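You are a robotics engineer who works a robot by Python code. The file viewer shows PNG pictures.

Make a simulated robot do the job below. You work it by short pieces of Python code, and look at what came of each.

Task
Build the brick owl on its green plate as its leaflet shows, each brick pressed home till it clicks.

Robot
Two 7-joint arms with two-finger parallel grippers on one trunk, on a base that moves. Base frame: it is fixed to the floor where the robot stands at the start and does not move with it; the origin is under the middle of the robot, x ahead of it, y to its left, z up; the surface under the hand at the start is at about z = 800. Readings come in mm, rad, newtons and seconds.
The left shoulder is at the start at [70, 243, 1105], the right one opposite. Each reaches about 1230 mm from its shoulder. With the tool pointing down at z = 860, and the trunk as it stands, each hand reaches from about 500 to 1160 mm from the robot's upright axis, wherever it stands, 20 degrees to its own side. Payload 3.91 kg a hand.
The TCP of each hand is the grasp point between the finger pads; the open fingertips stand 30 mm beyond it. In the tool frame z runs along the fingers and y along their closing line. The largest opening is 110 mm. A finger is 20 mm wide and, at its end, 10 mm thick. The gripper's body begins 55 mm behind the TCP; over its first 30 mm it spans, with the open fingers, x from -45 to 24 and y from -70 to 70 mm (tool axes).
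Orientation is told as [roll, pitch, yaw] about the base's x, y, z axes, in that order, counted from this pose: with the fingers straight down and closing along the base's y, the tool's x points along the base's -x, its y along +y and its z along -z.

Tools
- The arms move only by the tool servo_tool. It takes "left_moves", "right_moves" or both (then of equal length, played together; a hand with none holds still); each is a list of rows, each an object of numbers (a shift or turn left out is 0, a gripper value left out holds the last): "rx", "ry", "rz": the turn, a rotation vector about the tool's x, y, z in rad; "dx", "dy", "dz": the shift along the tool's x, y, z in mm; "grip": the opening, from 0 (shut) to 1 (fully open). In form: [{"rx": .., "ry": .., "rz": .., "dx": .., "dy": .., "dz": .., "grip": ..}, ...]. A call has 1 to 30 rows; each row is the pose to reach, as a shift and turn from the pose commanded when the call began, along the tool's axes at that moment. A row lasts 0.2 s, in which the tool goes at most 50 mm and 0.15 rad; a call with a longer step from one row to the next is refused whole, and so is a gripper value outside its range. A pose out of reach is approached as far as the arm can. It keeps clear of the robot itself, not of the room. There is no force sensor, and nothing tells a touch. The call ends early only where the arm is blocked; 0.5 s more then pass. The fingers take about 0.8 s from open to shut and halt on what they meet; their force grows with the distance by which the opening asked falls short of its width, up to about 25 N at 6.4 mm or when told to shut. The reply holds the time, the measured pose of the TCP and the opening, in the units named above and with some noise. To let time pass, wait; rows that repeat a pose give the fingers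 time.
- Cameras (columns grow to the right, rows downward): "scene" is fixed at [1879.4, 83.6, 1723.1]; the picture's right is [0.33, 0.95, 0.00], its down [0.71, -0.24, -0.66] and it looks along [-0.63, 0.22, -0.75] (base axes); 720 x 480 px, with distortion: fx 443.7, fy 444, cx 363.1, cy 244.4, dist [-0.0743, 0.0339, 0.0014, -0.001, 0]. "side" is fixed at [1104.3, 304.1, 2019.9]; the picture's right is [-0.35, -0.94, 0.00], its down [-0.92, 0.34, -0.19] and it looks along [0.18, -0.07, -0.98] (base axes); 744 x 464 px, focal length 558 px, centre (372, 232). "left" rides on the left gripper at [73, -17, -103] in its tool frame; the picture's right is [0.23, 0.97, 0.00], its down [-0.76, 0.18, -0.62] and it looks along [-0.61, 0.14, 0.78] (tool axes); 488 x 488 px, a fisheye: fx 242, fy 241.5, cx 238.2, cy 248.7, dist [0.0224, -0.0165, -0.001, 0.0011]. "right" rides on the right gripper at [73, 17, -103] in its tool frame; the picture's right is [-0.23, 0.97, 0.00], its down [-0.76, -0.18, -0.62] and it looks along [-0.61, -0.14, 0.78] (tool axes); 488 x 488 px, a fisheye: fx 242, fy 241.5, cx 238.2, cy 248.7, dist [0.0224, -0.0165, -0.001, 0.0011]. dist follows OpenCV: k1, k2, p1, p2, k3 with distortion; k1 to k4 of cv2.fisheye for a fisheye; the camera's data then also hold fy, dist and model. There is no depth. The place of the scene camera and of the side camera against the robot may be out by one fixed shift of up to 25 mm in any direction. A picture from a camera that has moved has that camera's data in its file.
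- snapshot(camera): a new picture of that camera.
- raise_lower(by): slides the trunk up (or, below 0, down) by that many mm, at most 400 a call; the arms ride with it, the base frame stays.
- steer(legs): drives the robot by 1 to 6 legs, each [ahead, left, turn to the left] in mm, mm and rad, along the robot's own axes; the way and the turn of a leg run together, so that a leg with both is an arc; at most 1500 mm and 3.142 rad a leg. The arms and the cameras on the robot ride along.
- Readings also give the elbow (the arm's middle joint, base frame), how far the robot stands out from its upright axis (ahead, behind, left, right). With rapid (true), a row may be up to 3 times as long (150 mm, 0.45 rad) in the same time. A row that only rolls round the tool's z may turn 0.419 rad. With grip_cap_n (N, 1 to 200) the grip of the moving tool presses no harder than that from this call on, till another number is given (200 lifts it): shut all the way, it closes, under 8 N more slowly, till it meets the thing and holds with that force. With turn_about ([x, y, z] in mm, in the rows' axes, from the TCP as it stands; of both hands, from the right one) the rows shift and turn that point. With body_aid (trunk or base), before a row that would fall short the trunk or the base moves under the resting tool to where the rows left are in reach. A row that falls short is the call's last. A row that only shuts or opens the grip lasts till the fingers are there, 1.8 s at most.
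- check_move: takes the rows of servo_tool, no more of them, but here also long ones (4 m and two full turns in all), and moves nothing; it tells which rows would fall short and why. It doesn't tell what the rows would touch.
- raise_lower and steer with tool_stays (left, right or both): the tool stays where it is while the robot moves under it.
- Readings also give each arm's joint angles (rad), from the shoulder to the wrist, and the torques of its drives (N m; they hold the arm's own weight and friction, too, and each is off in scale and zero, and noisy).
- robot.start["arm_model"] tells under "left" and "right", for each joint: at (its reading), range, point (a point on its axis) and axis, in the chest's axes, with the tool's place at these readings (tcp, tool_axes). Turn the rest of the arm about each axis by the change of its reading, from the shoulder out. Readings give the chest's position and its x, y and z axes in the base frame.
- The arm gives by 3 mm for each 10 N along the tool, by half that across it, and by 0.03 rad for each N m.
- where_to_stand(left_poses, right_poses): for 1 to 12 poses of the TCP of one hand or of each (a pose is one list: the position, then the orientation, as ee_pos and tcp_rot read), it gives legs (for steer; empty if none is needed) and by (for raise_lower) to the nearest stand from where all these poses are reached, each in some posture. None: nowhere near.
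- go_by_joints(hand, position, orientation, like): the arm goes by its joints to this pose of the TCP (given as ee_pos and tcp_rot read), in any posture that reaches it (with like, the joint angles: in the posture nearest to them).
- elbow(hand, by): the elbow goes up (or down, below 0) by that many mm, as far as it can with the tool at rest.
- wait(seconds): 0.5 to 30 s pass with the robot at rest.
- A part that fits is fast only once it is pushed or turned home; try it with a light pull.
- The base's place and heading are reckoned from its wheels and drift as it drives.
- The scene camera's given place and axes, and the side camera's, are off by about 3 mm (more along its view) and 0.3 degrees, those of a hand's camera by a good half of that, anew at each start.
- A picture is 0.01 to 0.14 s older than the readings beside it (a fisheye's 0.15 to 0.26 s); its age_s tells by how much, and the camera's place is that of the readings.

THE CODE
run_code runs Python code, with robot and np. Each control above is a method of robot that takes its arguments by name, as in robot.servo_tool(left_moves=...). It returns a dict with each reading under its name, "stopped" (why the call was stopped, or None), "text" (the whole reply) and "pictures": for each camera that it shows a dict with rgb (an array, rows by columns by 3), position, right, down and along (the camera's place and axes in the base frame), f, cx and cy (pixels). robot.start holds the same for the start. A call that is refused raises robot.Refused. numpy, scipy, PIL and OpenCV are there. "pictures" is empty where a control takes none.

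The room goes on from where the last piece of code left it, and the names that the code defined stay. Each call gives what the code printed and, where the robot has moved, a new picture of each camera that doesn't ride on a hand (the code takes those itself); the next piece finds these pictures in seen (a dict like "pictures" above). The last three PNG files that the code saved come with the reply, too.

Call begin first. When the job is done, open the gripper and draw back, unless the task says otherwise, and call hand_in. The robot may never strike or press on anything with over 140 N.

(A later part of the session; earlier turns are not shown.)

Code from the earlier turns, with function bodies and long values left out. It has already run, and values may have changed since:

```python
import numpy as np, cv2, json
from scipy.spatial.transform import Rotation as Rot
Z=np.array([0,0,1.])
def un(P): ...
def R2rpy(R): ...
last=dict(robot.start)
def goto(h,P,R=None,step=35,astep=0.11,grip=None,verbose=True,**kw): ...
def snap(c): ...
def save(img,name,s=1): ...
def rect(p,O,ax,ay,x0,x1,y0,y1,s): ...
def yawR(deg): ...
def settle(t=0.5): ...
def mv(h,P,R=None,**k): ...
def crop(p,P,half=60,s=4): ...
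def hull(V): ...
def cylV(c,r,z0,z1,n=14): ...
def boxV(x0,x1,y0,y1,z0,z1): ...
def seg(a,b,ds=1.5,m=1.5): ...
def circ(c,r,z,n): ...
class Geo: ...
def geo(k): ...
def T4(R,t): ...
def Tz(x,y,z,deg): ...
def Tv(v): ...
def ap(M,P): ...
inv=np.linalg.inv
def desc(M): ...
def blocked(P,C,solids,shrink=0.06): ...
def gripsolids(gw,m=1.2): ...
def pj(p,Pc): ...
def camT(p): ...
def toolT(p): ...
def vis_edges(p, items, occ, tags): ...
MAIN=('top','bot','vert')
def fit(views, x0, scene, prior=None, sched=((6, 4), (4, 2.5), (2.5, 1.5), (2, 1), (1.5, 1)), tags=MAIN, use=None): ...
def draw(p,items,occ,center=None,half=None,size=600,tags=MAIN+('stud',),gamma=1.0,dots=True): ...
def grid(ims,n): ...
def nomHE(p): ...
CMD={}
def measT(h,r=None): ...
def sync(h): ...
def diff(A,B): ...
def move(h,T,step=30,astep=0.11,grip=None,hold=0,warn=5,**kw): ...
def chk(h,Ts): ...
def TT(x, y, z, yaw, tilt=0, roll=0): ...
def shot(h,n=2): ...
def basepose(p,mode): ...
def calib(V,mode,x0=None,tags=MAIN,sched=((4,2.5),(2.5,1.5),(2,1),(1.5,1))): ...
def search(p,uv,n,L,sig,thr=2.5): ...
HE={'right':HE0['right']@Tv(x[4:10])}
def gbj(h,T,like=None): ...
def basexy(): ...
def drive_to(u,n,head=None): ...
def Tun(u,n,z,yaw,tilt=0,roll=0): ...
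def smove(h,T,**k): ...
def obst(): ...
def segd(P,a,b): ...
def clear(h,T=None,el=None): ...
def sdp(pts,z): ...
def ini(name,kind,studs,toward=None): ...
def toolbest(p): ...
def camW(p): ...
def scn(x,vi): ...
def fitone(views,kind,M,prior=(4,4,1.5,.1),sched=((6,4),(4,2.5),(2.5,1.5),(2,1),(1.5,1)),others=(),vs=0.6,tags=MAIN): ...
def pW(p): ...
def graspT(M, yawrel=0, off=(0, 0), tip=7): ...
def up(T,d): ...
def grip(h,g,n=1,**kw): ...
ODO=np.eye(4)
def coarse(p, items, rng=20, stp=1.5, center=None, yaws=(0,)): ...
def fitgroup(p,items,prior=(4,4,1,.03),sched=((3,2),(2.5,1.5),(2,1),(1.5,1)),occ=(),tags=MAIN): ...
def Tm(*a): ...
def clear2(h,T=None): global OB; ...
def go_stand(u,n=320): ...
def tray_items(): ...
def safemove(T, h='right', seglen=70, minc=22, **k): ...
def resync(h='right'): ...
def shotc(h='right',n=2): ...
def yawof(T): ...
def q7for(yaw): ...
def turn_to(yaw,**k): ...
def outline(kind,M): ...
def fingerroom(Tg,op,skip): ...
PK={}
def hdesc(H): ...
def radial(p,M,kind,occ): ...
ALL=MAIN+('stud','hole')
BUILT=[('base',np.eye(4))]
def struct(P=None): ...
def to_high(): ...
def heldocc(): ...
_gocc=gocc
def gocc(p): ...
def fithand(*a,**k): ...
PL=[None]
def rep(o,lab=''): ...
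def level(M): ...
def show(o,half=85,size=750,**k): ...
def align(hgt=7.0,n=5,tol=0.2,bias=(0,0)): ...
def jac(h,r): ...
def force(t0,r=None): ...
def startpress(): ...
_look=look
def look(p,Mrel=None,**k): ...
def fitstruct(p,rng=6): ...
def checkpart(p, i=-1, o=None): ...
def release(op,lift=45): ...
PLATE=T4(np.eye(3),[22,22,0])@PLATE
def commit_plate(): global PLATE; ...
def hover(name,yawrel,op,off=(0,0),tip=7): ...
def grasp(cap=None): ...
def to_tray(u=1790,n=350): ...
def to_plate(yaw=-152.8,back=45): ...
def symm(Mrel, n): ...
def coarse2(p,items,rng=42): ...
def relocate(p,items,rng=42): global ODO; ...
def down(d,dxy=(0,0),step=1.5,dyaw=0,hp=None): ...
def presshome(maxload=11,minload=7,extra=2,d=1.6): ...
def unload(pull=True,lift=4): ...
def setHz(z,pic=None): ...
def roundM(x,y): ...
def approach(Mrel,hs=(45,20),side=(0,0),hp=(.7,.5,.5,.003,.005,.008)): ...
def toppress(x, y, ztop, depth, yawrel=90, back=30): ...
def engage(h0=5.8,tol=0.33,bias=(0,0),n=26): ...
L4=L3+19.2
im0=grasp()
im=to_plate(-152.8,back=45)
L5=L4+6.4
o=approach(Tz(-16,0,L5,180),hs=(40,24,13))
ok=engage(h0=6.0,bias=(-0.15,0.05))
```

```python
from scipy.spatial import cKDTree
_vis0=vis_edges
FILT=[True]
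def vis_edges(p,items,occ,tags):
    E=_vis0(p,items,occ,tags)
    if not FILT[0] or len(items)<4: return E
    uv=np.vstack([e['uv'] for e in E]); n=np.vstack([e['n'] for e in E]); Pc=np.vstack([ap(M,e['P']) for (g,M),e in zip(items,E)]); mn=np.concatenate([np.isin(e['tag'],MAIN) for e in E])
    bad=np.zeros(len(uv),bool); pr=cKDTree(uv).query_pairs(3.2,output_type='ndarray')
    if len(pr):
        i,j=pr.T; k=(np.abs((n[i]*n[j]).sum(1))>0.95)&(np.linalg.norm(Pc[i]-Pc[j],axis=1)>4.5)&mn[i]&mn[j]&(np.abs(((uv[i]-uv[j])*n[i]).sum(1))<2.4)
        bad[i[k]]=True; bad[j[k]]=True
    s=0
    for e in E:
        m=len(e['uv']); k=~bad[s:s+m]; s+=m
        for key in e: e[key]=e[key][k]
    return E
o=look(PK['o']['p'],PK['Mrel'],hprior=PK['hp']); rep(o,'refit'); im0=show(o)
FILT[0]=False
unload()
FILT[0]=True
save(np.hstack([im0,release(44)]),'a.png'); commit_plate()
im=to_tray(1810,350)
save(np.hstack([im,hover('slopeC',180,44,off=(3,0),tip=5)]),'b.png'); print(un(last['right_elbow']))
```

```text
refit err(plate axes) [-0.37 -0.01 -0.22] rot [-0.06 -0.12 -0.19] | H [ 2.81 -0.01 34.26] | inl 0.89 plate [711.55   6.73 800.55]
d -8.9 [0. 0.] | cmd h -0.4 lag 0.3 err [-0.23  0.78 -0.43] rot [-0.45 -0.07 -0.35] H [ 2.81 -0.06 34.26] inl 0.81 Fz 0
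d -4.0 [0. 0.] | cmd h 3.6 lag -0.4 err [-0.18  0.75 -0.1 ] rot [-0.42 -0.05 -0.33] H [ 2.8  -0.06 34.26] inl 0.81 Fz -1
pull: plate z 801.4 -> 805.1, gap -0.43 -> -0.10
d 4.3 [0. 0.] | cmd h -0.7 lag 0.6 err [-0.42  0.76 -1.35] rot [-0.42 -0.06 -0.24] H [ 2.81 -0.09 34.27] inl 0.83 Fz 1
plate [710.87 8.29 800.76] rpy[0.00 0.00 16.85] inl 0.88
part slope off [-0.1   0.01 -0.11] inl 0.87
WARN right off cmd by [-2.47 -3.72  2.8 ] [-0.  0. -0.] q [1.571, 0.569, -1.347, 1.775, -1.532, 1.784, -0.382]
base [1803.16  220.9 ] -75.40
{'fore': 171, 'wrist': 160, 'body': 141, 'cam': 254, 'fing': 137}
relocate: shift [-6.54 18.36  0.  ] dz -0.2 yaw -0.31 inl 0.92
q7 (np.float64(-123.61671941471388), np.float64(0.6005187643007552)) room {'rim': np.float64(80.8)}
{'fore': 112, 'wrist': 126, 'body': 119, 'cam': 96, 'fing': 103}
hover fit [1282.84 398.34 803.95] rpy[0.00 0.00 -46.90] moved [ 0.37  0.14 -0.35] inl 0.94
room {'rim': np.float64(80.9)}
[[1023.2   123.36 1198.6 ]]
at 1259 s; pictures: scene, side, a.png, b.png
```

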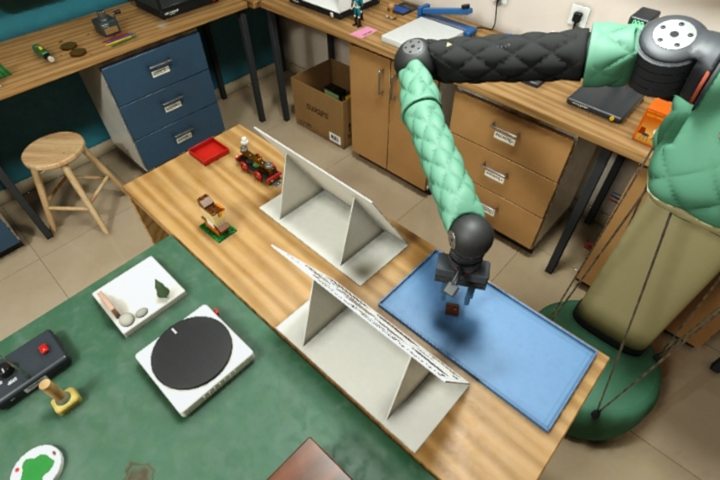

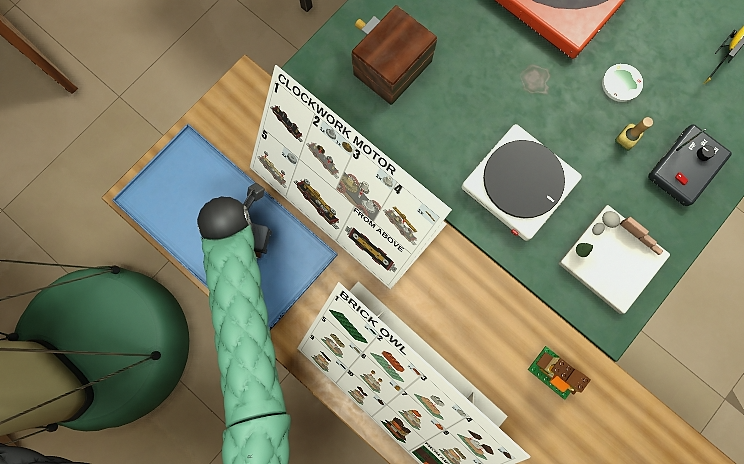

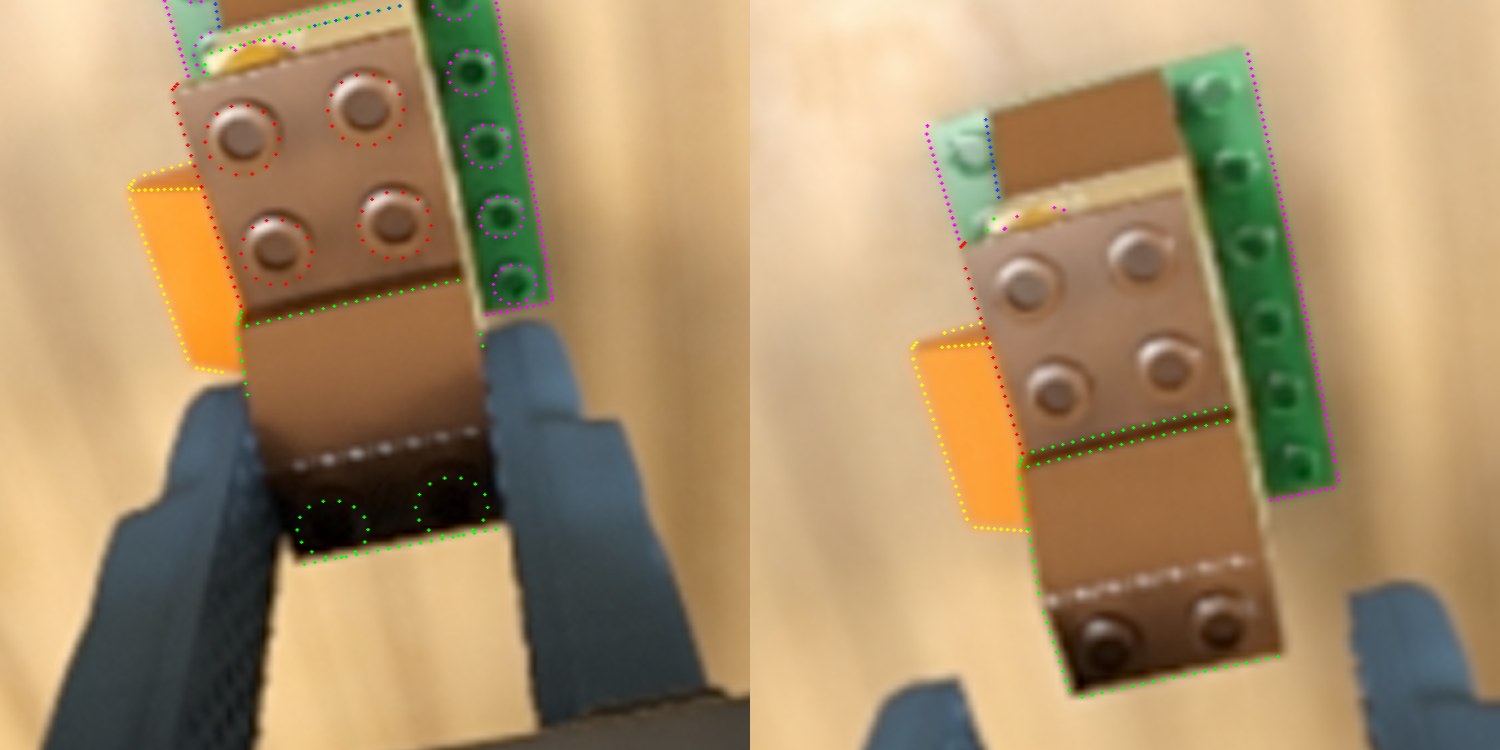

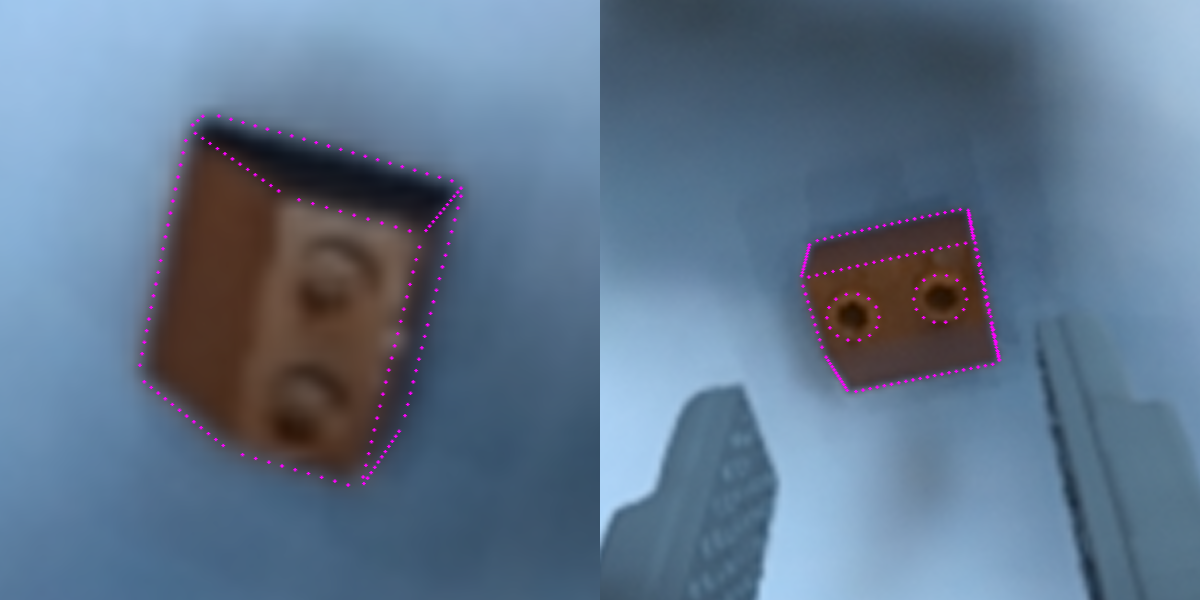

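```python
im0=grasp(); save(im0,'a.png')
FILT[0]=False; im=to_plate(-152.8,back=45); FILT[0]=True
setHz(PK['H'][2,3]-0.8); PK['hp']=(.3,.2,.15,.003,.006,.005)
o=approach(Tz(16,0,L5,0),hs=(45,26,12,6.2),side=(1.6,0),hp=PK['hp']); save(np.hstack([im,show(o)]),'b.png')
```

```text
pre fit moved [-0.53 -0.06 -0.18] inl 0.92
at grasp [-0.46 -0.09  0.  ]
open   pos [-2.17 -0.76 35.19] rot(deg, tool axes) [ 0.03 -0.05 -0.48] inl 0.77
width 30.5
lifted pos [-2.45 -0.15 35.26] rot(deg, tool axes) [ 0.05  0.   -0.26] inl 0.81 width 30.5
base [889.88 431.58] -75.80
{'fore': 188, 'wrist': 132, 'body': 98, 'cam': 172, 'fing': 130} q [1.431, 0.658, -1.525, 1.766, -1.696, 1.545, -0.459] elbow [[ 234.62   70.38 1253.2 ]]
relocate: shift [-11.6  -11.31   0.  ] dz -0.3 yaw -1.07 inl 0.84
pos [-2.05 -0.03 34.46] rot(deg, tool axes) [ 0.05  0.05 -0.35] 0.8095238095238095
h45 err(plate axes) [ 1.39 -0.39 45.2 ] rot [ 0.01  0.52 -0.36] | H [-1.97  0.04 34.52] | inl 0.83 plate [690.45  18.9  799.7 ]
h26 err(plate axes) [ 0.76  0.39 25.43] rot [0.07 0.53 0.16] | H [-1.94  0.02 34.53] | inl 0.79 plate [690.79  18.08 800.22]
h12 err(plate axes) [ 2.13 -1.06 13.19] rot [0.06 0.68 0.23] | H [-1.94  0.01 34.52] | inl 0.82 plate [690.27  18.65 799.17]
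h6 err(plate axes) [1.55 0.41 4.82] rot [ 0.13  0.54 -0.27] | H [-1.84  0.   34.51] | inl 0.79 plate [690.36  18.12 800.53]
at 1296 s; pictures: scene, side, a.png, b.png
```

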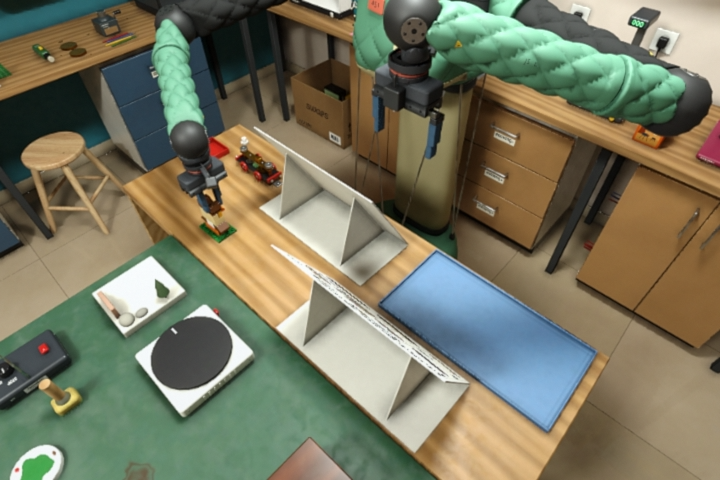

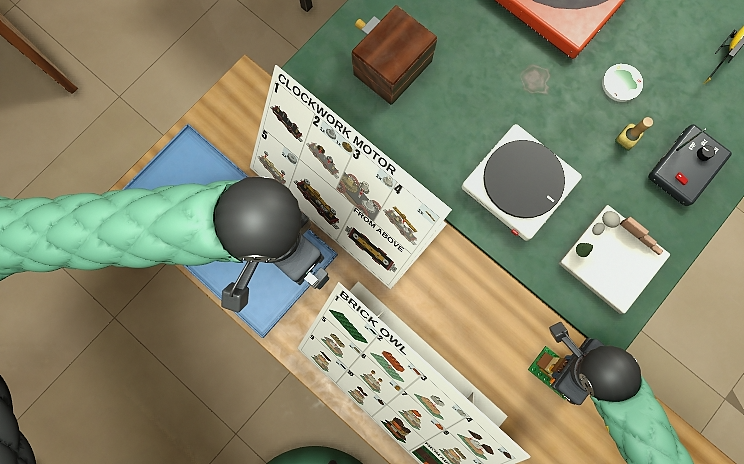

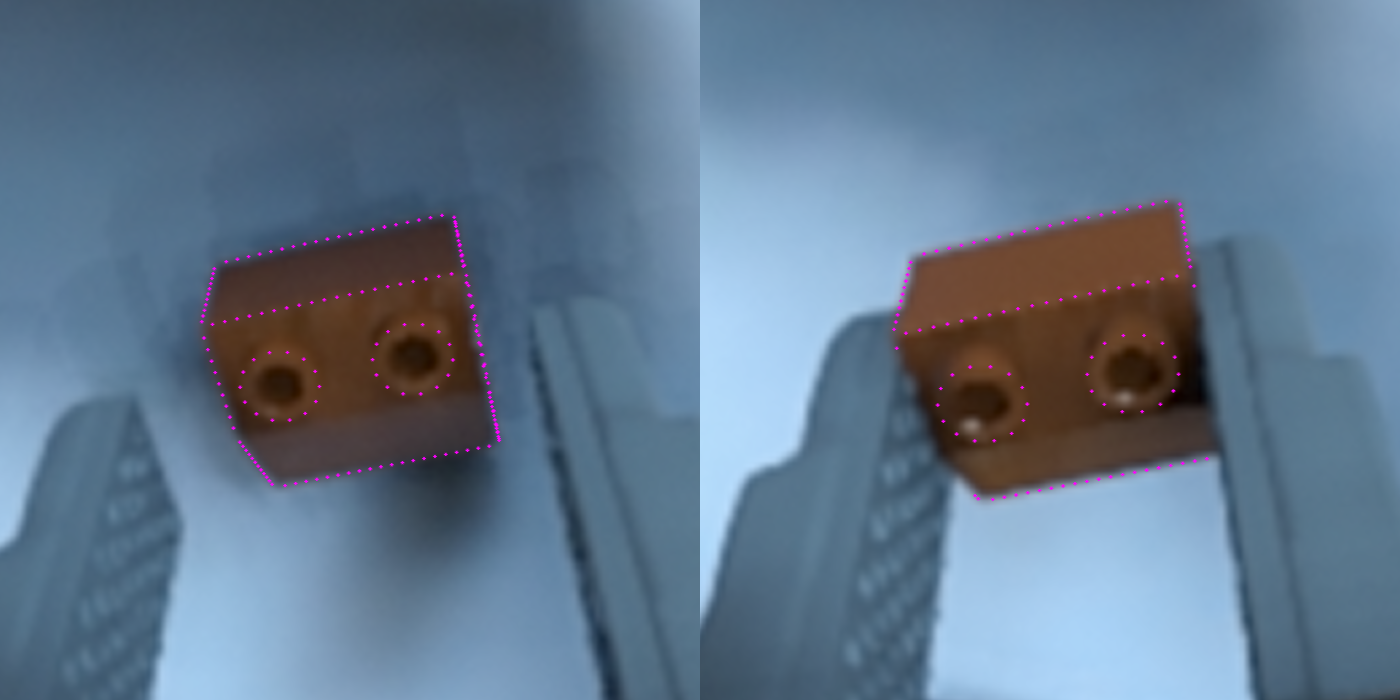

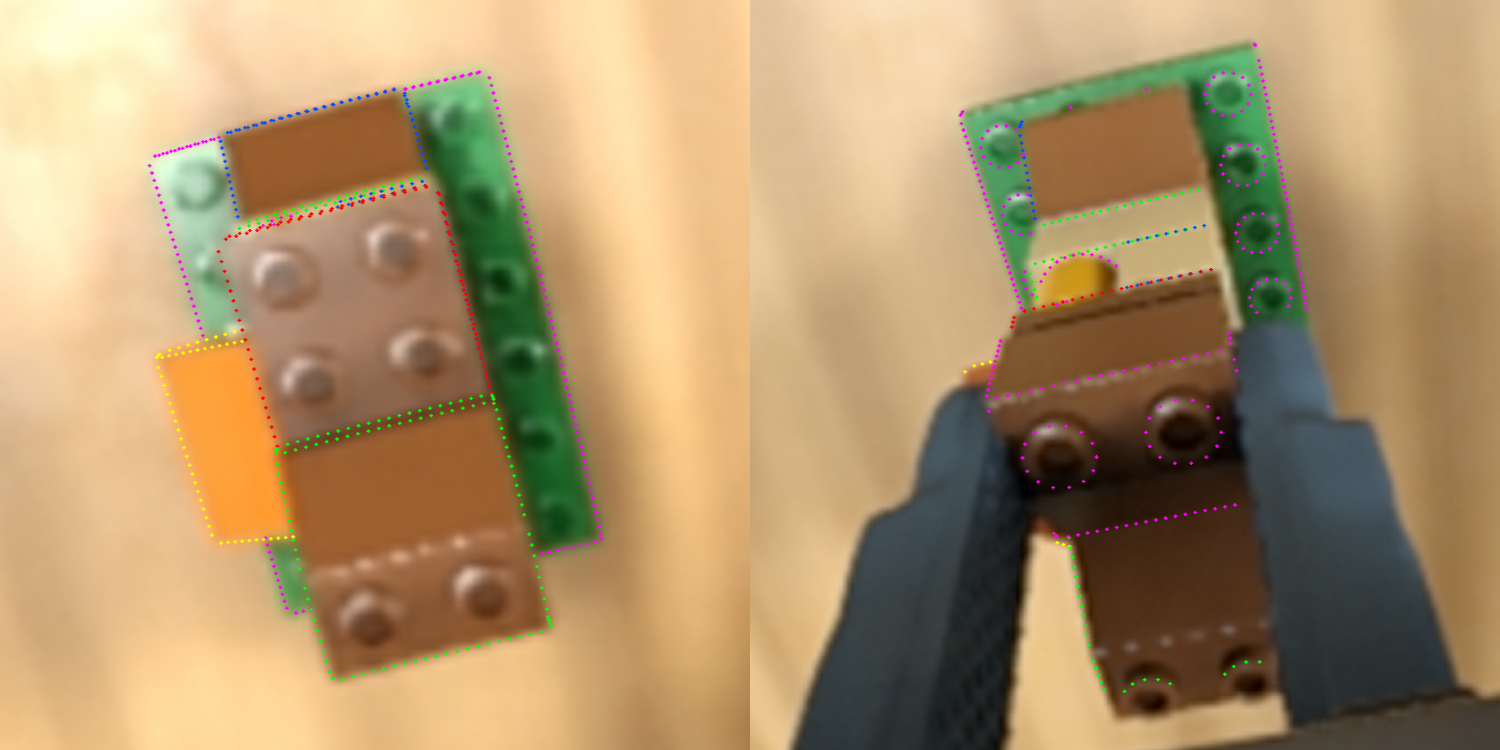

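```python
PK['H']=T4(PK['H0'][:3,:3],[-2.05,-0.05,34.46])@Tz(0,0,0,0.3); setHz(34.46); PK['hp']=(.15,.12,.1,.002,.002,.004)
ok=engage(h0=5.4,bias=(-0.15,0.0)); print(ok)
if ok: print('home',presshome(10,7.5,d=1.4))
save(show(PK['o']),'a.png')
```

```text
pos [-2.05 -0.02 34.47] rot(deg, tool axes) [ 0.    0.05 -0.37] 0.816
align err(plate axes) [ 0.01 -0.32  5.13] rot [ 0.09  0.71 -0.17] | H [-2.11 -0.06 34.83] | inl 0.82 plate [690.03  18.67 800.31]
d 0.0 [-0.11  0.23] | cmd h 5.1 lag -0.4 err [ 0.15 -0.41  5.37] rot [ 0.15  0.41 -0.25] H [-1.92  0.   34.52] inl 0.80 Fz -2
d 0.4 [-0.21  0.28] | cmd h 4.8 lag 1.2 err [0.46 0.6  5.89] rot [ 0.15  0.4  -0.25] H [-1.91  0.02 34.52] inl 0.80 Fz -0
d 0.6 [-0.36 -0.35] | cmd h 4.2 lag 0.4 err [0.44 0.13 5.04] rot [0.16 0.44 0.07] H [-1.96  0.01 34.51] inl 0.82 Fz -1
d 0.0 [-0.41 -0.09] | cmd h 4.2 lag 0.4 err [0.32 0.15 4.99] rot [0.14 0.44 0.1 ] H [-1.95  0.01 34.51] inl 0.80 Fz -1
d 0.0 [-0.33 -0.11] | cmd h 4.2 lag 0.3 err [0.32 0.17 4.95] rot [0.14 0.43 0.09] H [-1.95  0.   34.51] inl 0.81 Fz -0
d 0.0 [-0.33 -0.12] | cmd h 4.2 lag 0.4 err [0.33 0.17 4.97] rot [0.15 0.43 0.1 ] H [-1.95  0.   34.51] inl 0.81 Fz -0
d 0.0 [-0.33 -0.12] | cmd h 4.2 lag -0.1 err [-0.04  0.05  4.36] rot [0.17 0.4  0.13] H [-1.93  0.   34.51] inl 0.80 Fz -2
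d 0.7 [0. 0.] | cmd h 3.5 lag 0.7 err [0.05 0.03 4.49] rot [0.17 0.42 0.16] H [-1.93 -0.   34.51] inl 0.81 Fz 0
d 0.7 [0. 0.] | cmd h 2.8 lag 0.9 err [ 0.38 -0.12  3.95] rot [0.14 0.4  0.12] H [-1.93  0.   34.51] inl 0.78 Fz 0
d 0.0 [-0.37  0.09] | cmd h 2.8 lag 0.9 err [ 0.42 -0.12  3.97] rot [0.14 0.39 0.14] H [-1.91 -0.01 34.52] inl 0.79 Fz 0
d -0.8 [-0.4   0.08] | cmd h 3.6 lag 0.1 err [ 0.41 -0.12  3.98] rot [0.14 0.39 0.14] H [-1.92 -0.   34.51] inl 0.79 Fz 2
d 0.0 [-0.39  0.08] | cmd h 3.6 lag 1.1 err [ 0.55 -0.19  4.47] rot [0.19 0.38 0.11] H [-1.85  0.01 34.52] inl 0.81 Fz -0
d 0.0 [-0.48  0.13] | cmd h 3.6 lag 0.2 err [0.07 0.04 4.44] rot [0.15 0.43 0.15] H [-1.94  0.01 34.51] inl 0.81 Fz -2
d 0.7 [0. 0.] | cmd h 2.9 lag 0.4 err [ 0.38 -0.14  4.19] rot [0.17 0.41 0.16] H [-1.95 -0.   34.51] inl 0.80 Fz -1
d -0.9 [-0.37  0.1 ] | cmd h 3.8 lag -0.6 err [ 0.4  -0.15  4.23] rot [0.18 0.41 0.19] H [-1.97 -0.   34.5 ] inl 0.79 Fz 0
d 0.0 [-0.39  0.1 ] | cmd h 3.8 lag -0.1 err [0.09 0.2  4.63] rot [0.15 0.43 0.19] H [-1.92 -0.01 34.51] inl 0.82 Fz -0
d 0.7 [0. 0.] | cmd h 3.1 lag 0.3 err [-0.03  0.44  4.19] rot [0.11 0.42 0.16] H [-1.94  0.01 34.51] inl 0.81 Fz -1
d 0.0 [-0.08 -0.3 ] | cmd h 3.1 lag 0.1 err [ 0.45 -0.12  4.02] rot [0.17 0.47 0.2 ] H [-1.94 -0.01 34.51] inl 0.79 Fz 0
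d 0.0 [-0.42  0.09] | cmd h 3.1 lag 0.1 err [ 0.38 -0.12  3.9 ] rot [0.17 0.46 0.19] H [-1.95  0.   34.51] inl 0.79 Fz -0
d 0.0 [-0.37  0.09] | cmd h 3.1 lag -0.6 err [ 0.33 -0.12  3.75] rot [0.2  0.44 0.17] H [-1.93 -0.01 34.51] inl 0.77 Fz 0
d 0.0 [-0.34  0.08] | cmd h 3.1 lag -0.6 err [ 0.4  -0.15  3.85] rot [0.2  0.44 0.17] H [-1.93  0.   34.51] inl 0.79 Fz 1
d 0.0 [-0.39  0.1 ] | cmd h 3.1 lag 0.3 err [ 0.47 -0.19  4.01] rot [0.18 0.37 0.18] H [-1.93  0.   34.51] inl 0.79 Fz -1
d 0.0 [-0.44  0.13] | cmd h 3.1 lag 0.1 err [ 0.42 -0.14  3.71] rot [0.12 0.34 0.21] H [-1.92  0.01 34.52] inl 0.80 Fz 0
d 0.0 [-0.4  0.1] | cmd h 3.1 lag 0.1 err [ 0.38 -0.14  3.68] rot [0.12 0.34 0.22] H [-1.94  0.02 34.51] inl 0.80 Fz 2
d 0.0 [-0.37  0.1 ] | cmd h 3.1 lag 0.3 err [ 0.34 -0.17  3.65] rot [0.19 0.37 0.16] H [-1.93  0.01 34.51] inl 0.78 Fz 1
d 0.0 [-0.34  0.12] | cmd h 3.1 lag 0.3 err [ 0.43 -0.16  3.74] rot [0.16 0.38 0.21] H [-1.93  0.02 34.51] inl 0.79 Fz 2
False
at 1322 s; pictures: scene, side, a.png
```

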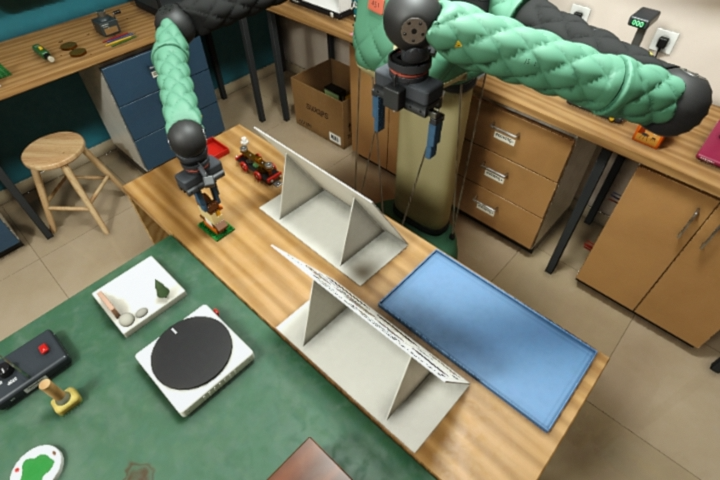

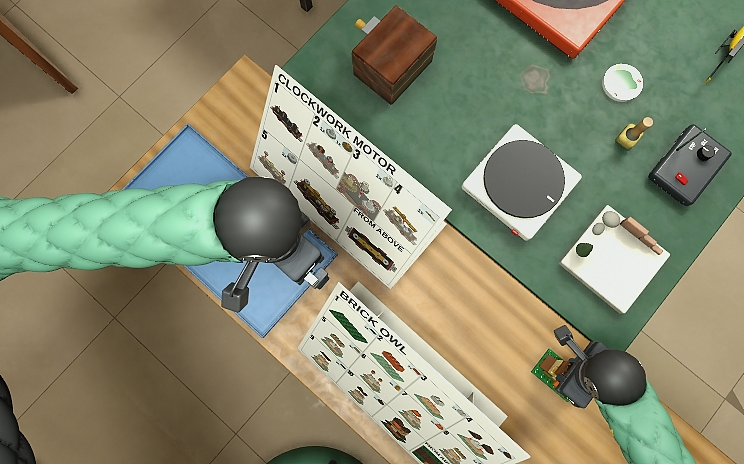

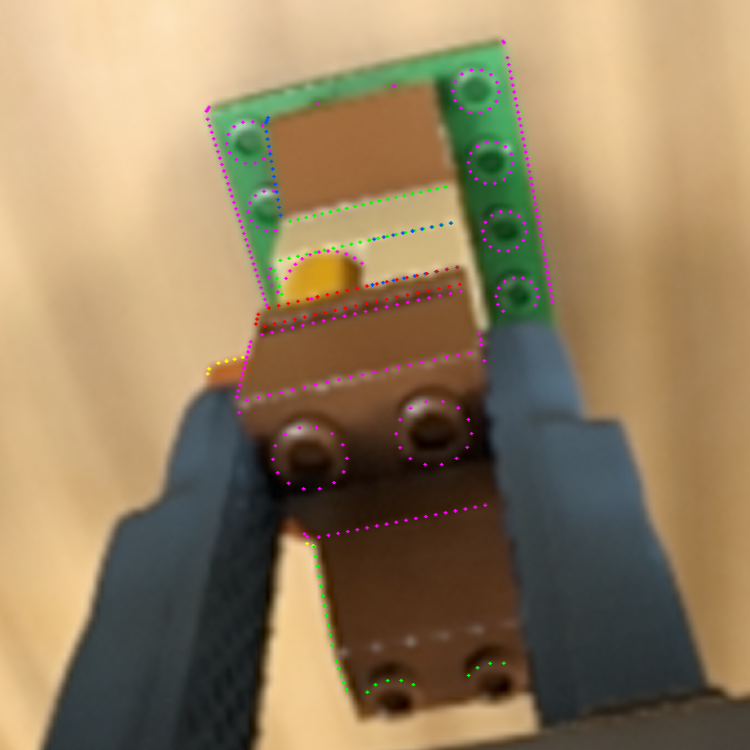

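```python
print('home',presshome(10.5,8,d=1.4))
save(show(PK['o']),'a.png')
```

```text
d 1.4 [0. 0.] | cmd h 1.7 lag 1.9 err [ 0.49 -0.13  3.58] rot [-0.01  0.34  0.57] H [-1.91  0.01 34.52] inl 0.79 Fz 5
d 1.4 [0. 0.] | cmd h 0.3 lag 3.2 err [ 0.48 -0.15  3.39] rot [-0.01  0.33  0.55] H [-1.87  0.02 34.52] inl 0.77 Fz 5
d 1.4 [0. 0.] | cmd h -1.1 lag 4.3 err [ 0.53 -0.12  3.19] rot [-0.12  0.4   0.54] H [-1.86  0.01 34.53] inl 0.77 Fz 8
d 1.4 [0. 0.] | cmd h -2.5 lag 3.0 err [ 0.41 -0.1   1.58] rot [-0.03  0.33  0.51] H [-1.83 -0.01 34.52] inl 0.79 Fz 5
d 1.4 [0. 0.] | cmd h -3.9 lag 4.2 err [ 0.35 -0.04  0.03] rot [-0.01  0.31  0.57] H [-1.81  0.   34.53] inl 0.73 Fz 6
d 1.4 [0. 0.] | cmd h -5.3 lag 5.6 err [ 0.29 -0.02 -0.1 ] rot [-0.01  0.31  0.57] H [-1.82  0.01 34.53] inl 0.73 Fz 9
d 1.4 [0. 0.] | cmd h -6.7 lag 6.9 err [ 0.33 -0.02 -0.12] rot [-0.01  0.32  0.6 ] H [-1.81 -0.   34.53] inl 0.74 Fz 12
d 1.4 [0. 0.] | cmd h -8.1 lag 8.3 err [ 0.33 -0.   -0.16] rot [-0.04  0.38  0.61] H [-1.81 -0.   34.53] inl 0.74 Fz 13
d 1.4 [0. 0.] | cmd h -9.5 lag 9.7 err [ 0.32 -0.01 -0.19] rot [-0.04  0.38  0.59] H [-1.82  0.   34.53] inl 0.77 Fz 17
home True
at 1331 s; pictures: scene, side, a.png
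```

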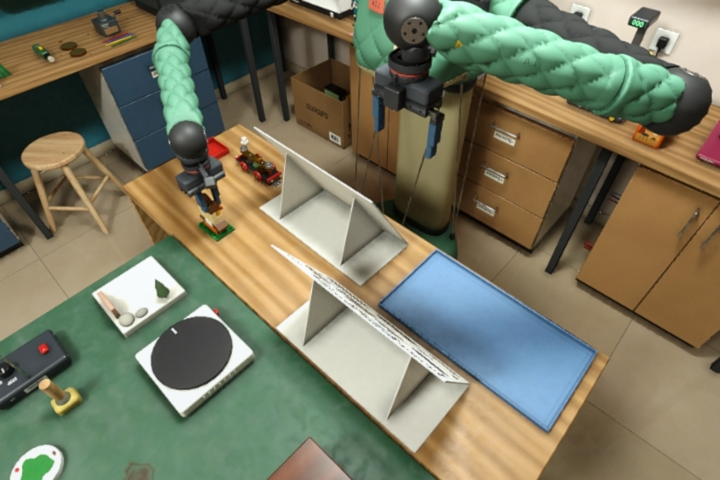

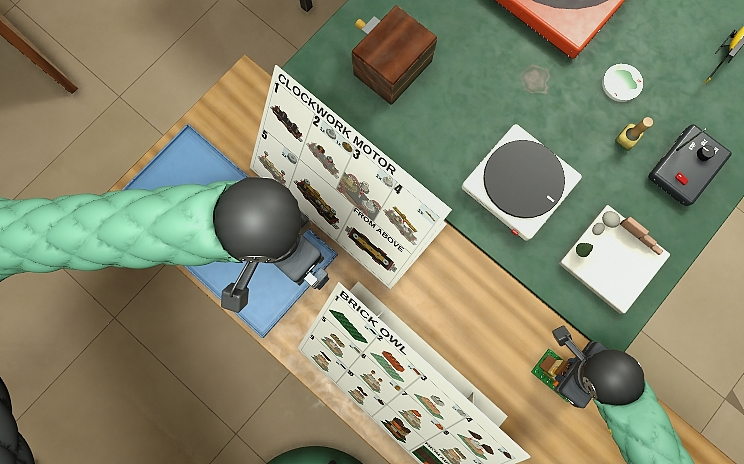

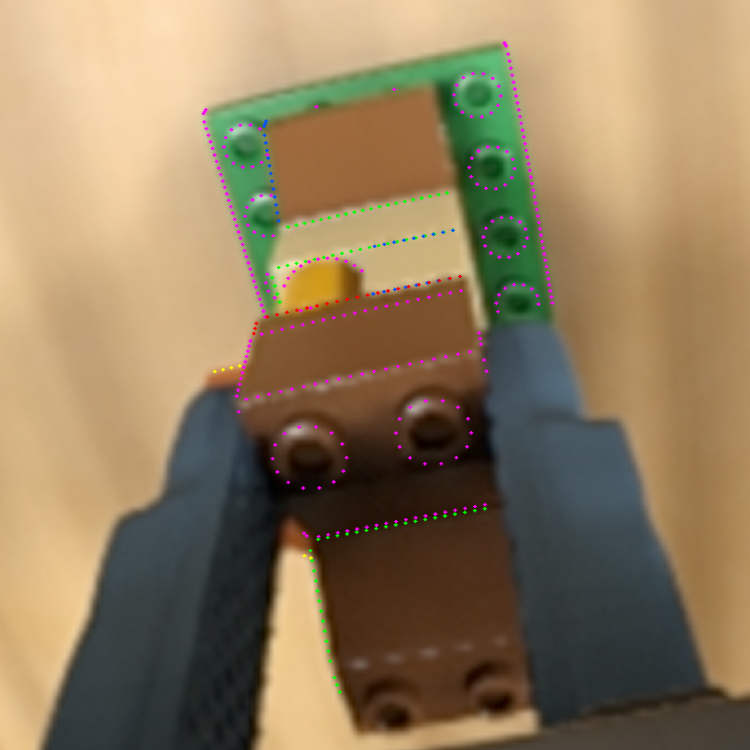

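```python
load=measT('right')[2,3]-CMD['right'][2,3]
o=down(-(load-0.3),step=2.5); z0=(toolbest(o['p'])@o['S'])[2,3]; g0=o['e'][2]
o=down(-4,step=1.5); print('pull: plate z %.1f -> %.1f, gap %.2f -> %.2f'%(z0,(toolbest(o['p'])@o['S'])[2,3],g0,o['e'][2]))
assert o['e'][2]-g0<0.8
cur=(inv(ODO)@PL[0])[:3,3]; d=np.array([924,-20,0])-cur; d[2]=0; print(cur,d)
d=ODO[:3,:3]@d
move('right',T4(np.eye(3),d)@CMD['right'],step=4); PL[0]=T4(np.eye(3),d)@PL[0]
o=down(2.3); o=down(2.0)
save(release(44,lift=55),'a.png'); commit_plate(); print(desc(PLATE))
```

```text
d -9.4 [0. 0.] | cmd h -0.1 lag 0.4 err [ 0.32 -0.05 -0.02] rot [0.02 0.29 0.58] H [-1.81 -0.01 34.53] inl 0.74 Fz 1
d -4.0 [0. 0.] | cmd h 3.9 lag -2.1 err [ 0.46 -0.17  0.56] rot [0.07 0.27 0.56] H [-1.8  -0.   34.53] inl 0.70 Fz -2
pull: plate z 800.9 -> 802.5, gap -0.02 -> 0.56
[910.35 -29.06 802.48] [13.65  9.06  0.  ]
d 2.3 [0. 0.] | cmd h 1.6 lag -0.2 err [ 0.33 -0.09 -0.04] rot [0.06 0.27 0.54] H [-1.82 -0.01 34.53] inl 0.74 Fz 2
d 2.0 [0. 0.] | cmd h -0.4 lag 0.8 err [ 0.23 -0.02 -0.31] rot [0.01 0.27 0.55] H [-1.83  0.   34.53] inl 0.75 Fz -0
plate [698.41 22.20 800.30] rpy[0.00 0.00 15.25] inl 0.79
part slope off [ 0.01  0.04 -0.03] inl 0.79
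[924.46 -19.59 800.00] rpy[0.00 0.00 29.89]
at 1342 s; pictures: scene, side, a.png
```

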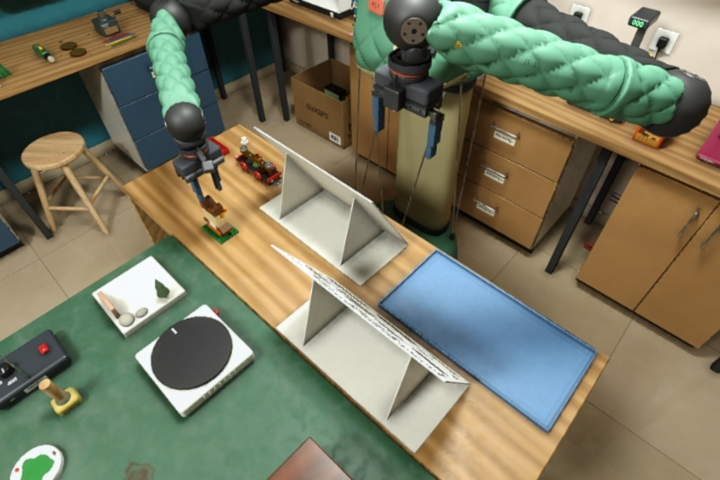

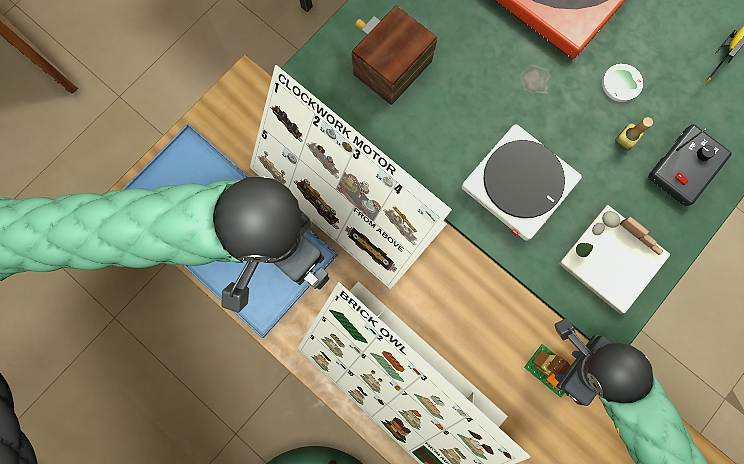

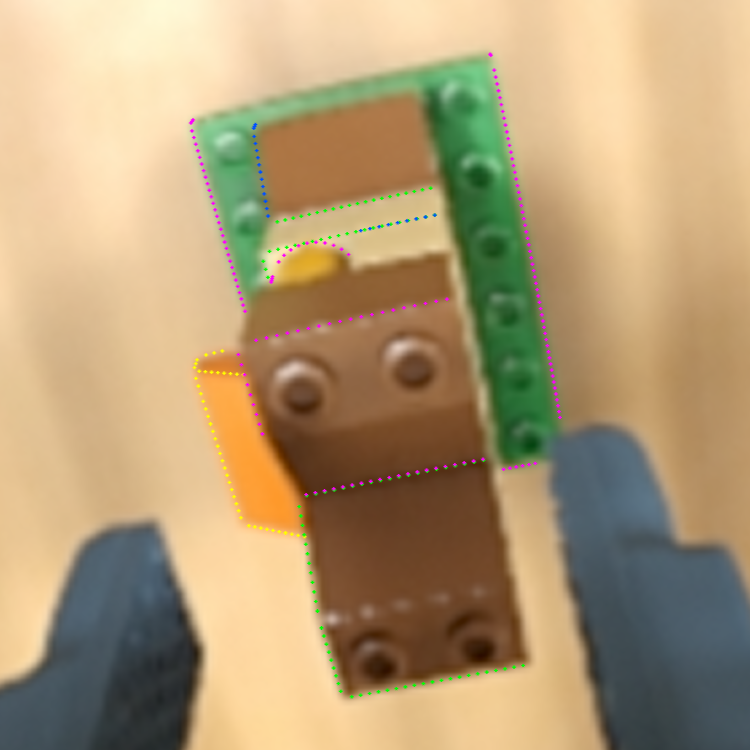

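```python
def viewT(yawrel,tilt,out,z):
    Ry=PL[0][:3,:3]@yawR(yawrel); P=PL[0][:3,3]+Ry[:,0]*out; P[2]=z
    return T4(Ry@Rot.from_euler('y',-tilt,degrees=True).as_matrix(),P)
def persp(p,target,size=800,fov=50):
    C=camW(p); f=target-C[:3,3]; f/=np.linalg.norm(f); r=np.cross(f,Z); r/=np.linalg.norm(r); d=np.cross(f,r)
    t=np.tan(np.radians(fov/2)); xs=np.linspace(-t,t,size); X,Y=np.meshgrid(xs,xs)
    D=f+X.reshape(-1,1)*r+Y.reshape(-1,1)*d; uv=pj(p,D@C[:3,:3]).reshape(size,size,2).astype(np.float32)
    return 255*(np.clip(cv2.remap(p['rgb'],uv[...,0],uv[...,1],cv2.INTER_CUBIC),0,255)/255)**0.85
VW=[]
safemove(viewT(180,0,0,1010),grip=1)
for yr,tilt,out,z in[(90,42,55,950),(-48,42,65,950)]:
    A=viewT(yr,0,0,1010); d,q=q7for(yawof(A)); print('q7',q)
    turn_to(yawof(A)); T=viewT(yr,tilt,out,z); B=viewT(yr,tilt,out,1000)
    print(chk('right',[B,T]),clear2('right',T))
    safemove(B); print(safemove(T,step=15)); p=shotc(n=5); VW.append(p)
    safemove(B,step=15); safemove(A)
save(np.hstack([persp(p,ap(PL[0],[0,0,55])) for p in VW]),'a.png')
```

```text
q7 1.1117963267948976
every row is in reach {'fore': 205, 'wrist': 219, 'body': 220, 'cam': 328, 'fing': 225}
{'fore': 190, 'wrist': 219, 'body': 220, 'cam': 328, 'fing': 226}
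q7 -2.741630939427412
every row is in reach {'fore': 94, 'wrist': 80, 'body': 40, 'cam': 111, 'fing': 134}
{'fore': 93, 'wrist': 80, 'body': 41, 'cam': 111, 'fing': 136}
at 1369 s; pictures: scene, side, a.png
```

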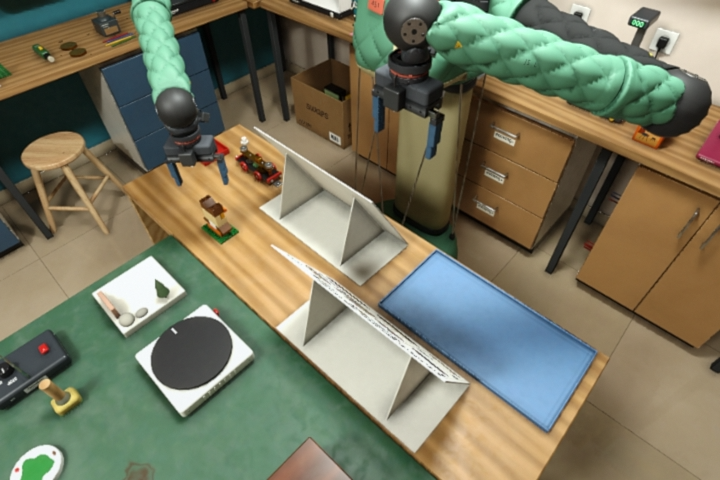

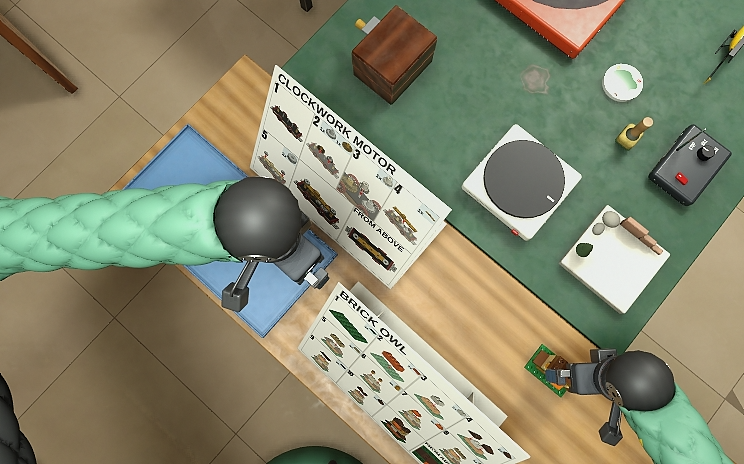

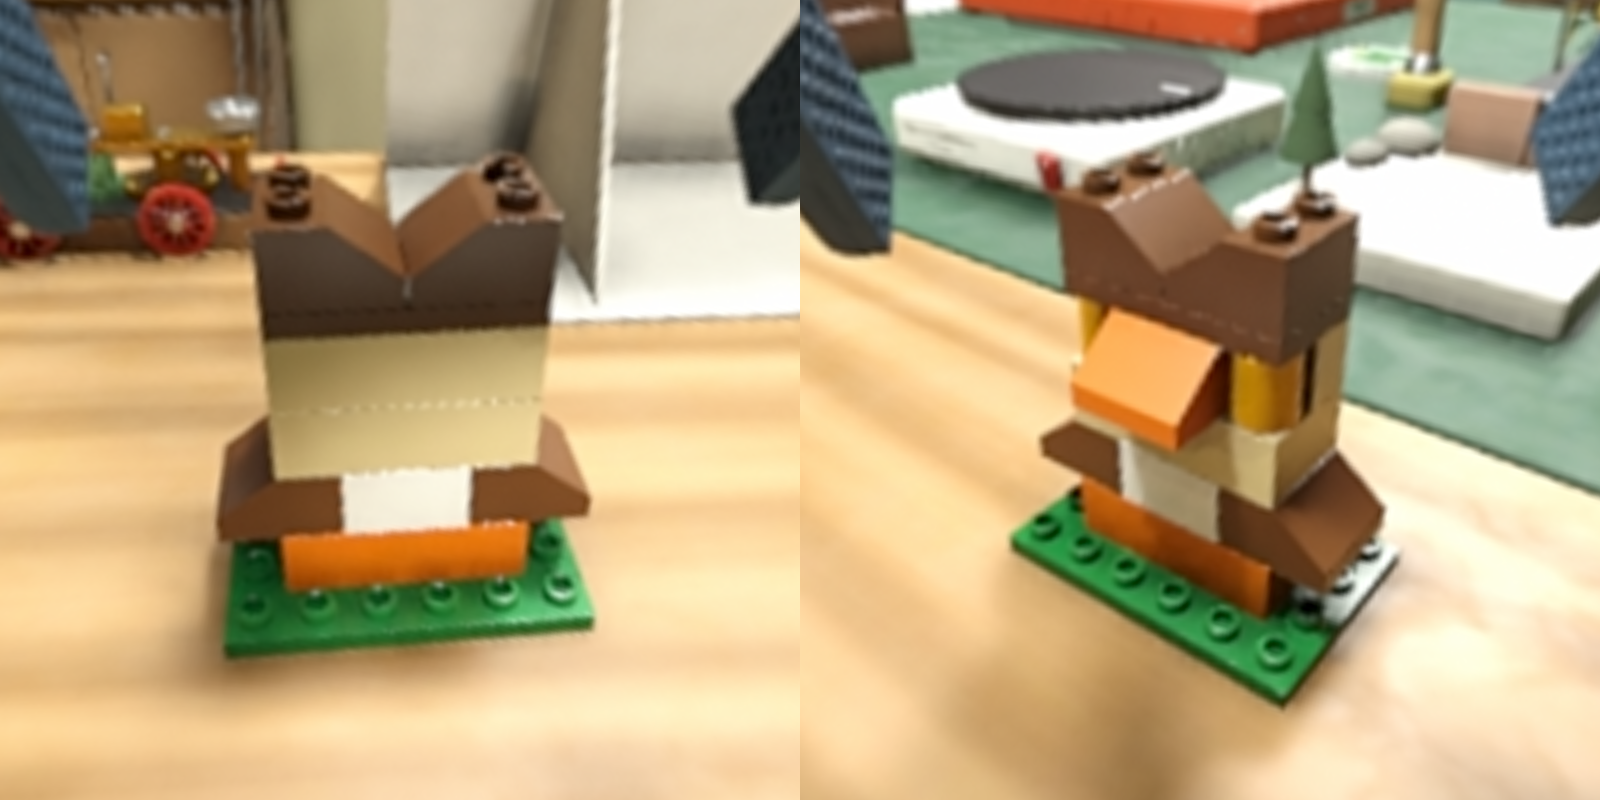

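```python
for p in VW:
    o=_look(p,held=False,sprior=(3,3,2,.004,.004,.015),sched=((5,3),(3,2),(2,1.2),(1.5,1))); A=inv(HE['right'])@o['S']; n=len(BUILT)
    def scn(x,vi):
        A2=A@Tv(x[:6]); return [(geo(k),A2@(T4(np.eye(3),[0,0,x[5+j] if j else 0])@M)) for j,(k,M) in enumerate(BUILT)],_gocc(p)
    x,inf=fit([p],np.zeros(5+n),scn,prior=[1,1,1,.003,.003,.01]+[1.5]*(n-1),sched=((2.5,1.5),(1.5,1)),tags=ALL)
    print('inl %.2f'%inf['inl'],[(BUILT[j][0],round(float(x[5+j]),1)) for j in range(1,n)])
turn_to(yawof(viewT(-100,0,0,1010)))
to_high(); settle(1.0); print(last['text'])
a=robot.start['pictures']; s1=snap('side'); s2=snap('scene')
save(np.vstack([np.hstack([a['side']['rgb'],s1['rgb']]),np.pad(np.hstack([a['scene']['rgb'],s2['rgb']]),((0,0),(0,48),(0,0)))]),'a.png')
```

```text
inl 0.77 [('b24', 0.6), ('b22', 0.3), ('slope', 0.5), ('slope', 0.4), ('b24', 0.5), ('round', 0.0), ('round', 0.0), ('slope', 0.0), ('b14', 0.4), ('p24', 0.4), ('slope', 0.4), ('slope', 0.4)]
inl 0.84 [('b24', 0.5), ('b22', 0.2), ('slope', 0.5), ('slope', 0.5), ('b24', 0.3), ('round', 0.2), ('round', 0.7), ('slope', 0.4), ('b14', 0.4), ('p24', 0.7), ('slope', 0.2), ('slope', 0.6)]
time: 1376.7
left_ee_pos: [1128.6, 323.9, 1266.1]
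left_tcp_rot: [-0.002, 0.001, -1.333]
left_grip_width: 110.0
left_joint angles: [1.471, 1.29, -1.141, 2.135, 1.723, -1.862, 0.852]
left_joint torques: [28.74, 5.25, 12.45, -6.1, 0.4, -0.1, -0.06]
left_elbow: [1366.5, 744.8, 1312.9]
right_ee_pos: [732.7, 94.8, 1229.2]
right_tcp_rot: [0.003, 0.002, -1.477]
right_grip_width: 110.0
right_joint angles: [1.861, 0.541, -1.719, 1.833, -1.337, 1.503, -1.723]
right_joint torques: [37.15, -0.74, 12.76, -0.47, 0.24, -0.59, -0.23]
right_elbow: [230.6, 170.2, 1451.0]
trunk travel left (down, up): [-760.0, 180.0]
robot x, y, heading: [574.9, 804.9, -1.323]
stands out: [784.0, 270.0, 846.0, 566.0]
chest position: [581.5, 795.5, 1314.1]
chest axes: [[0.2433, -0.9699, -0.009], [0.9699, 0.2433, -0.0026], [0.0047, -0.0081, 1.0]]
at 1377 s; pictures: scene, side, a.png
```

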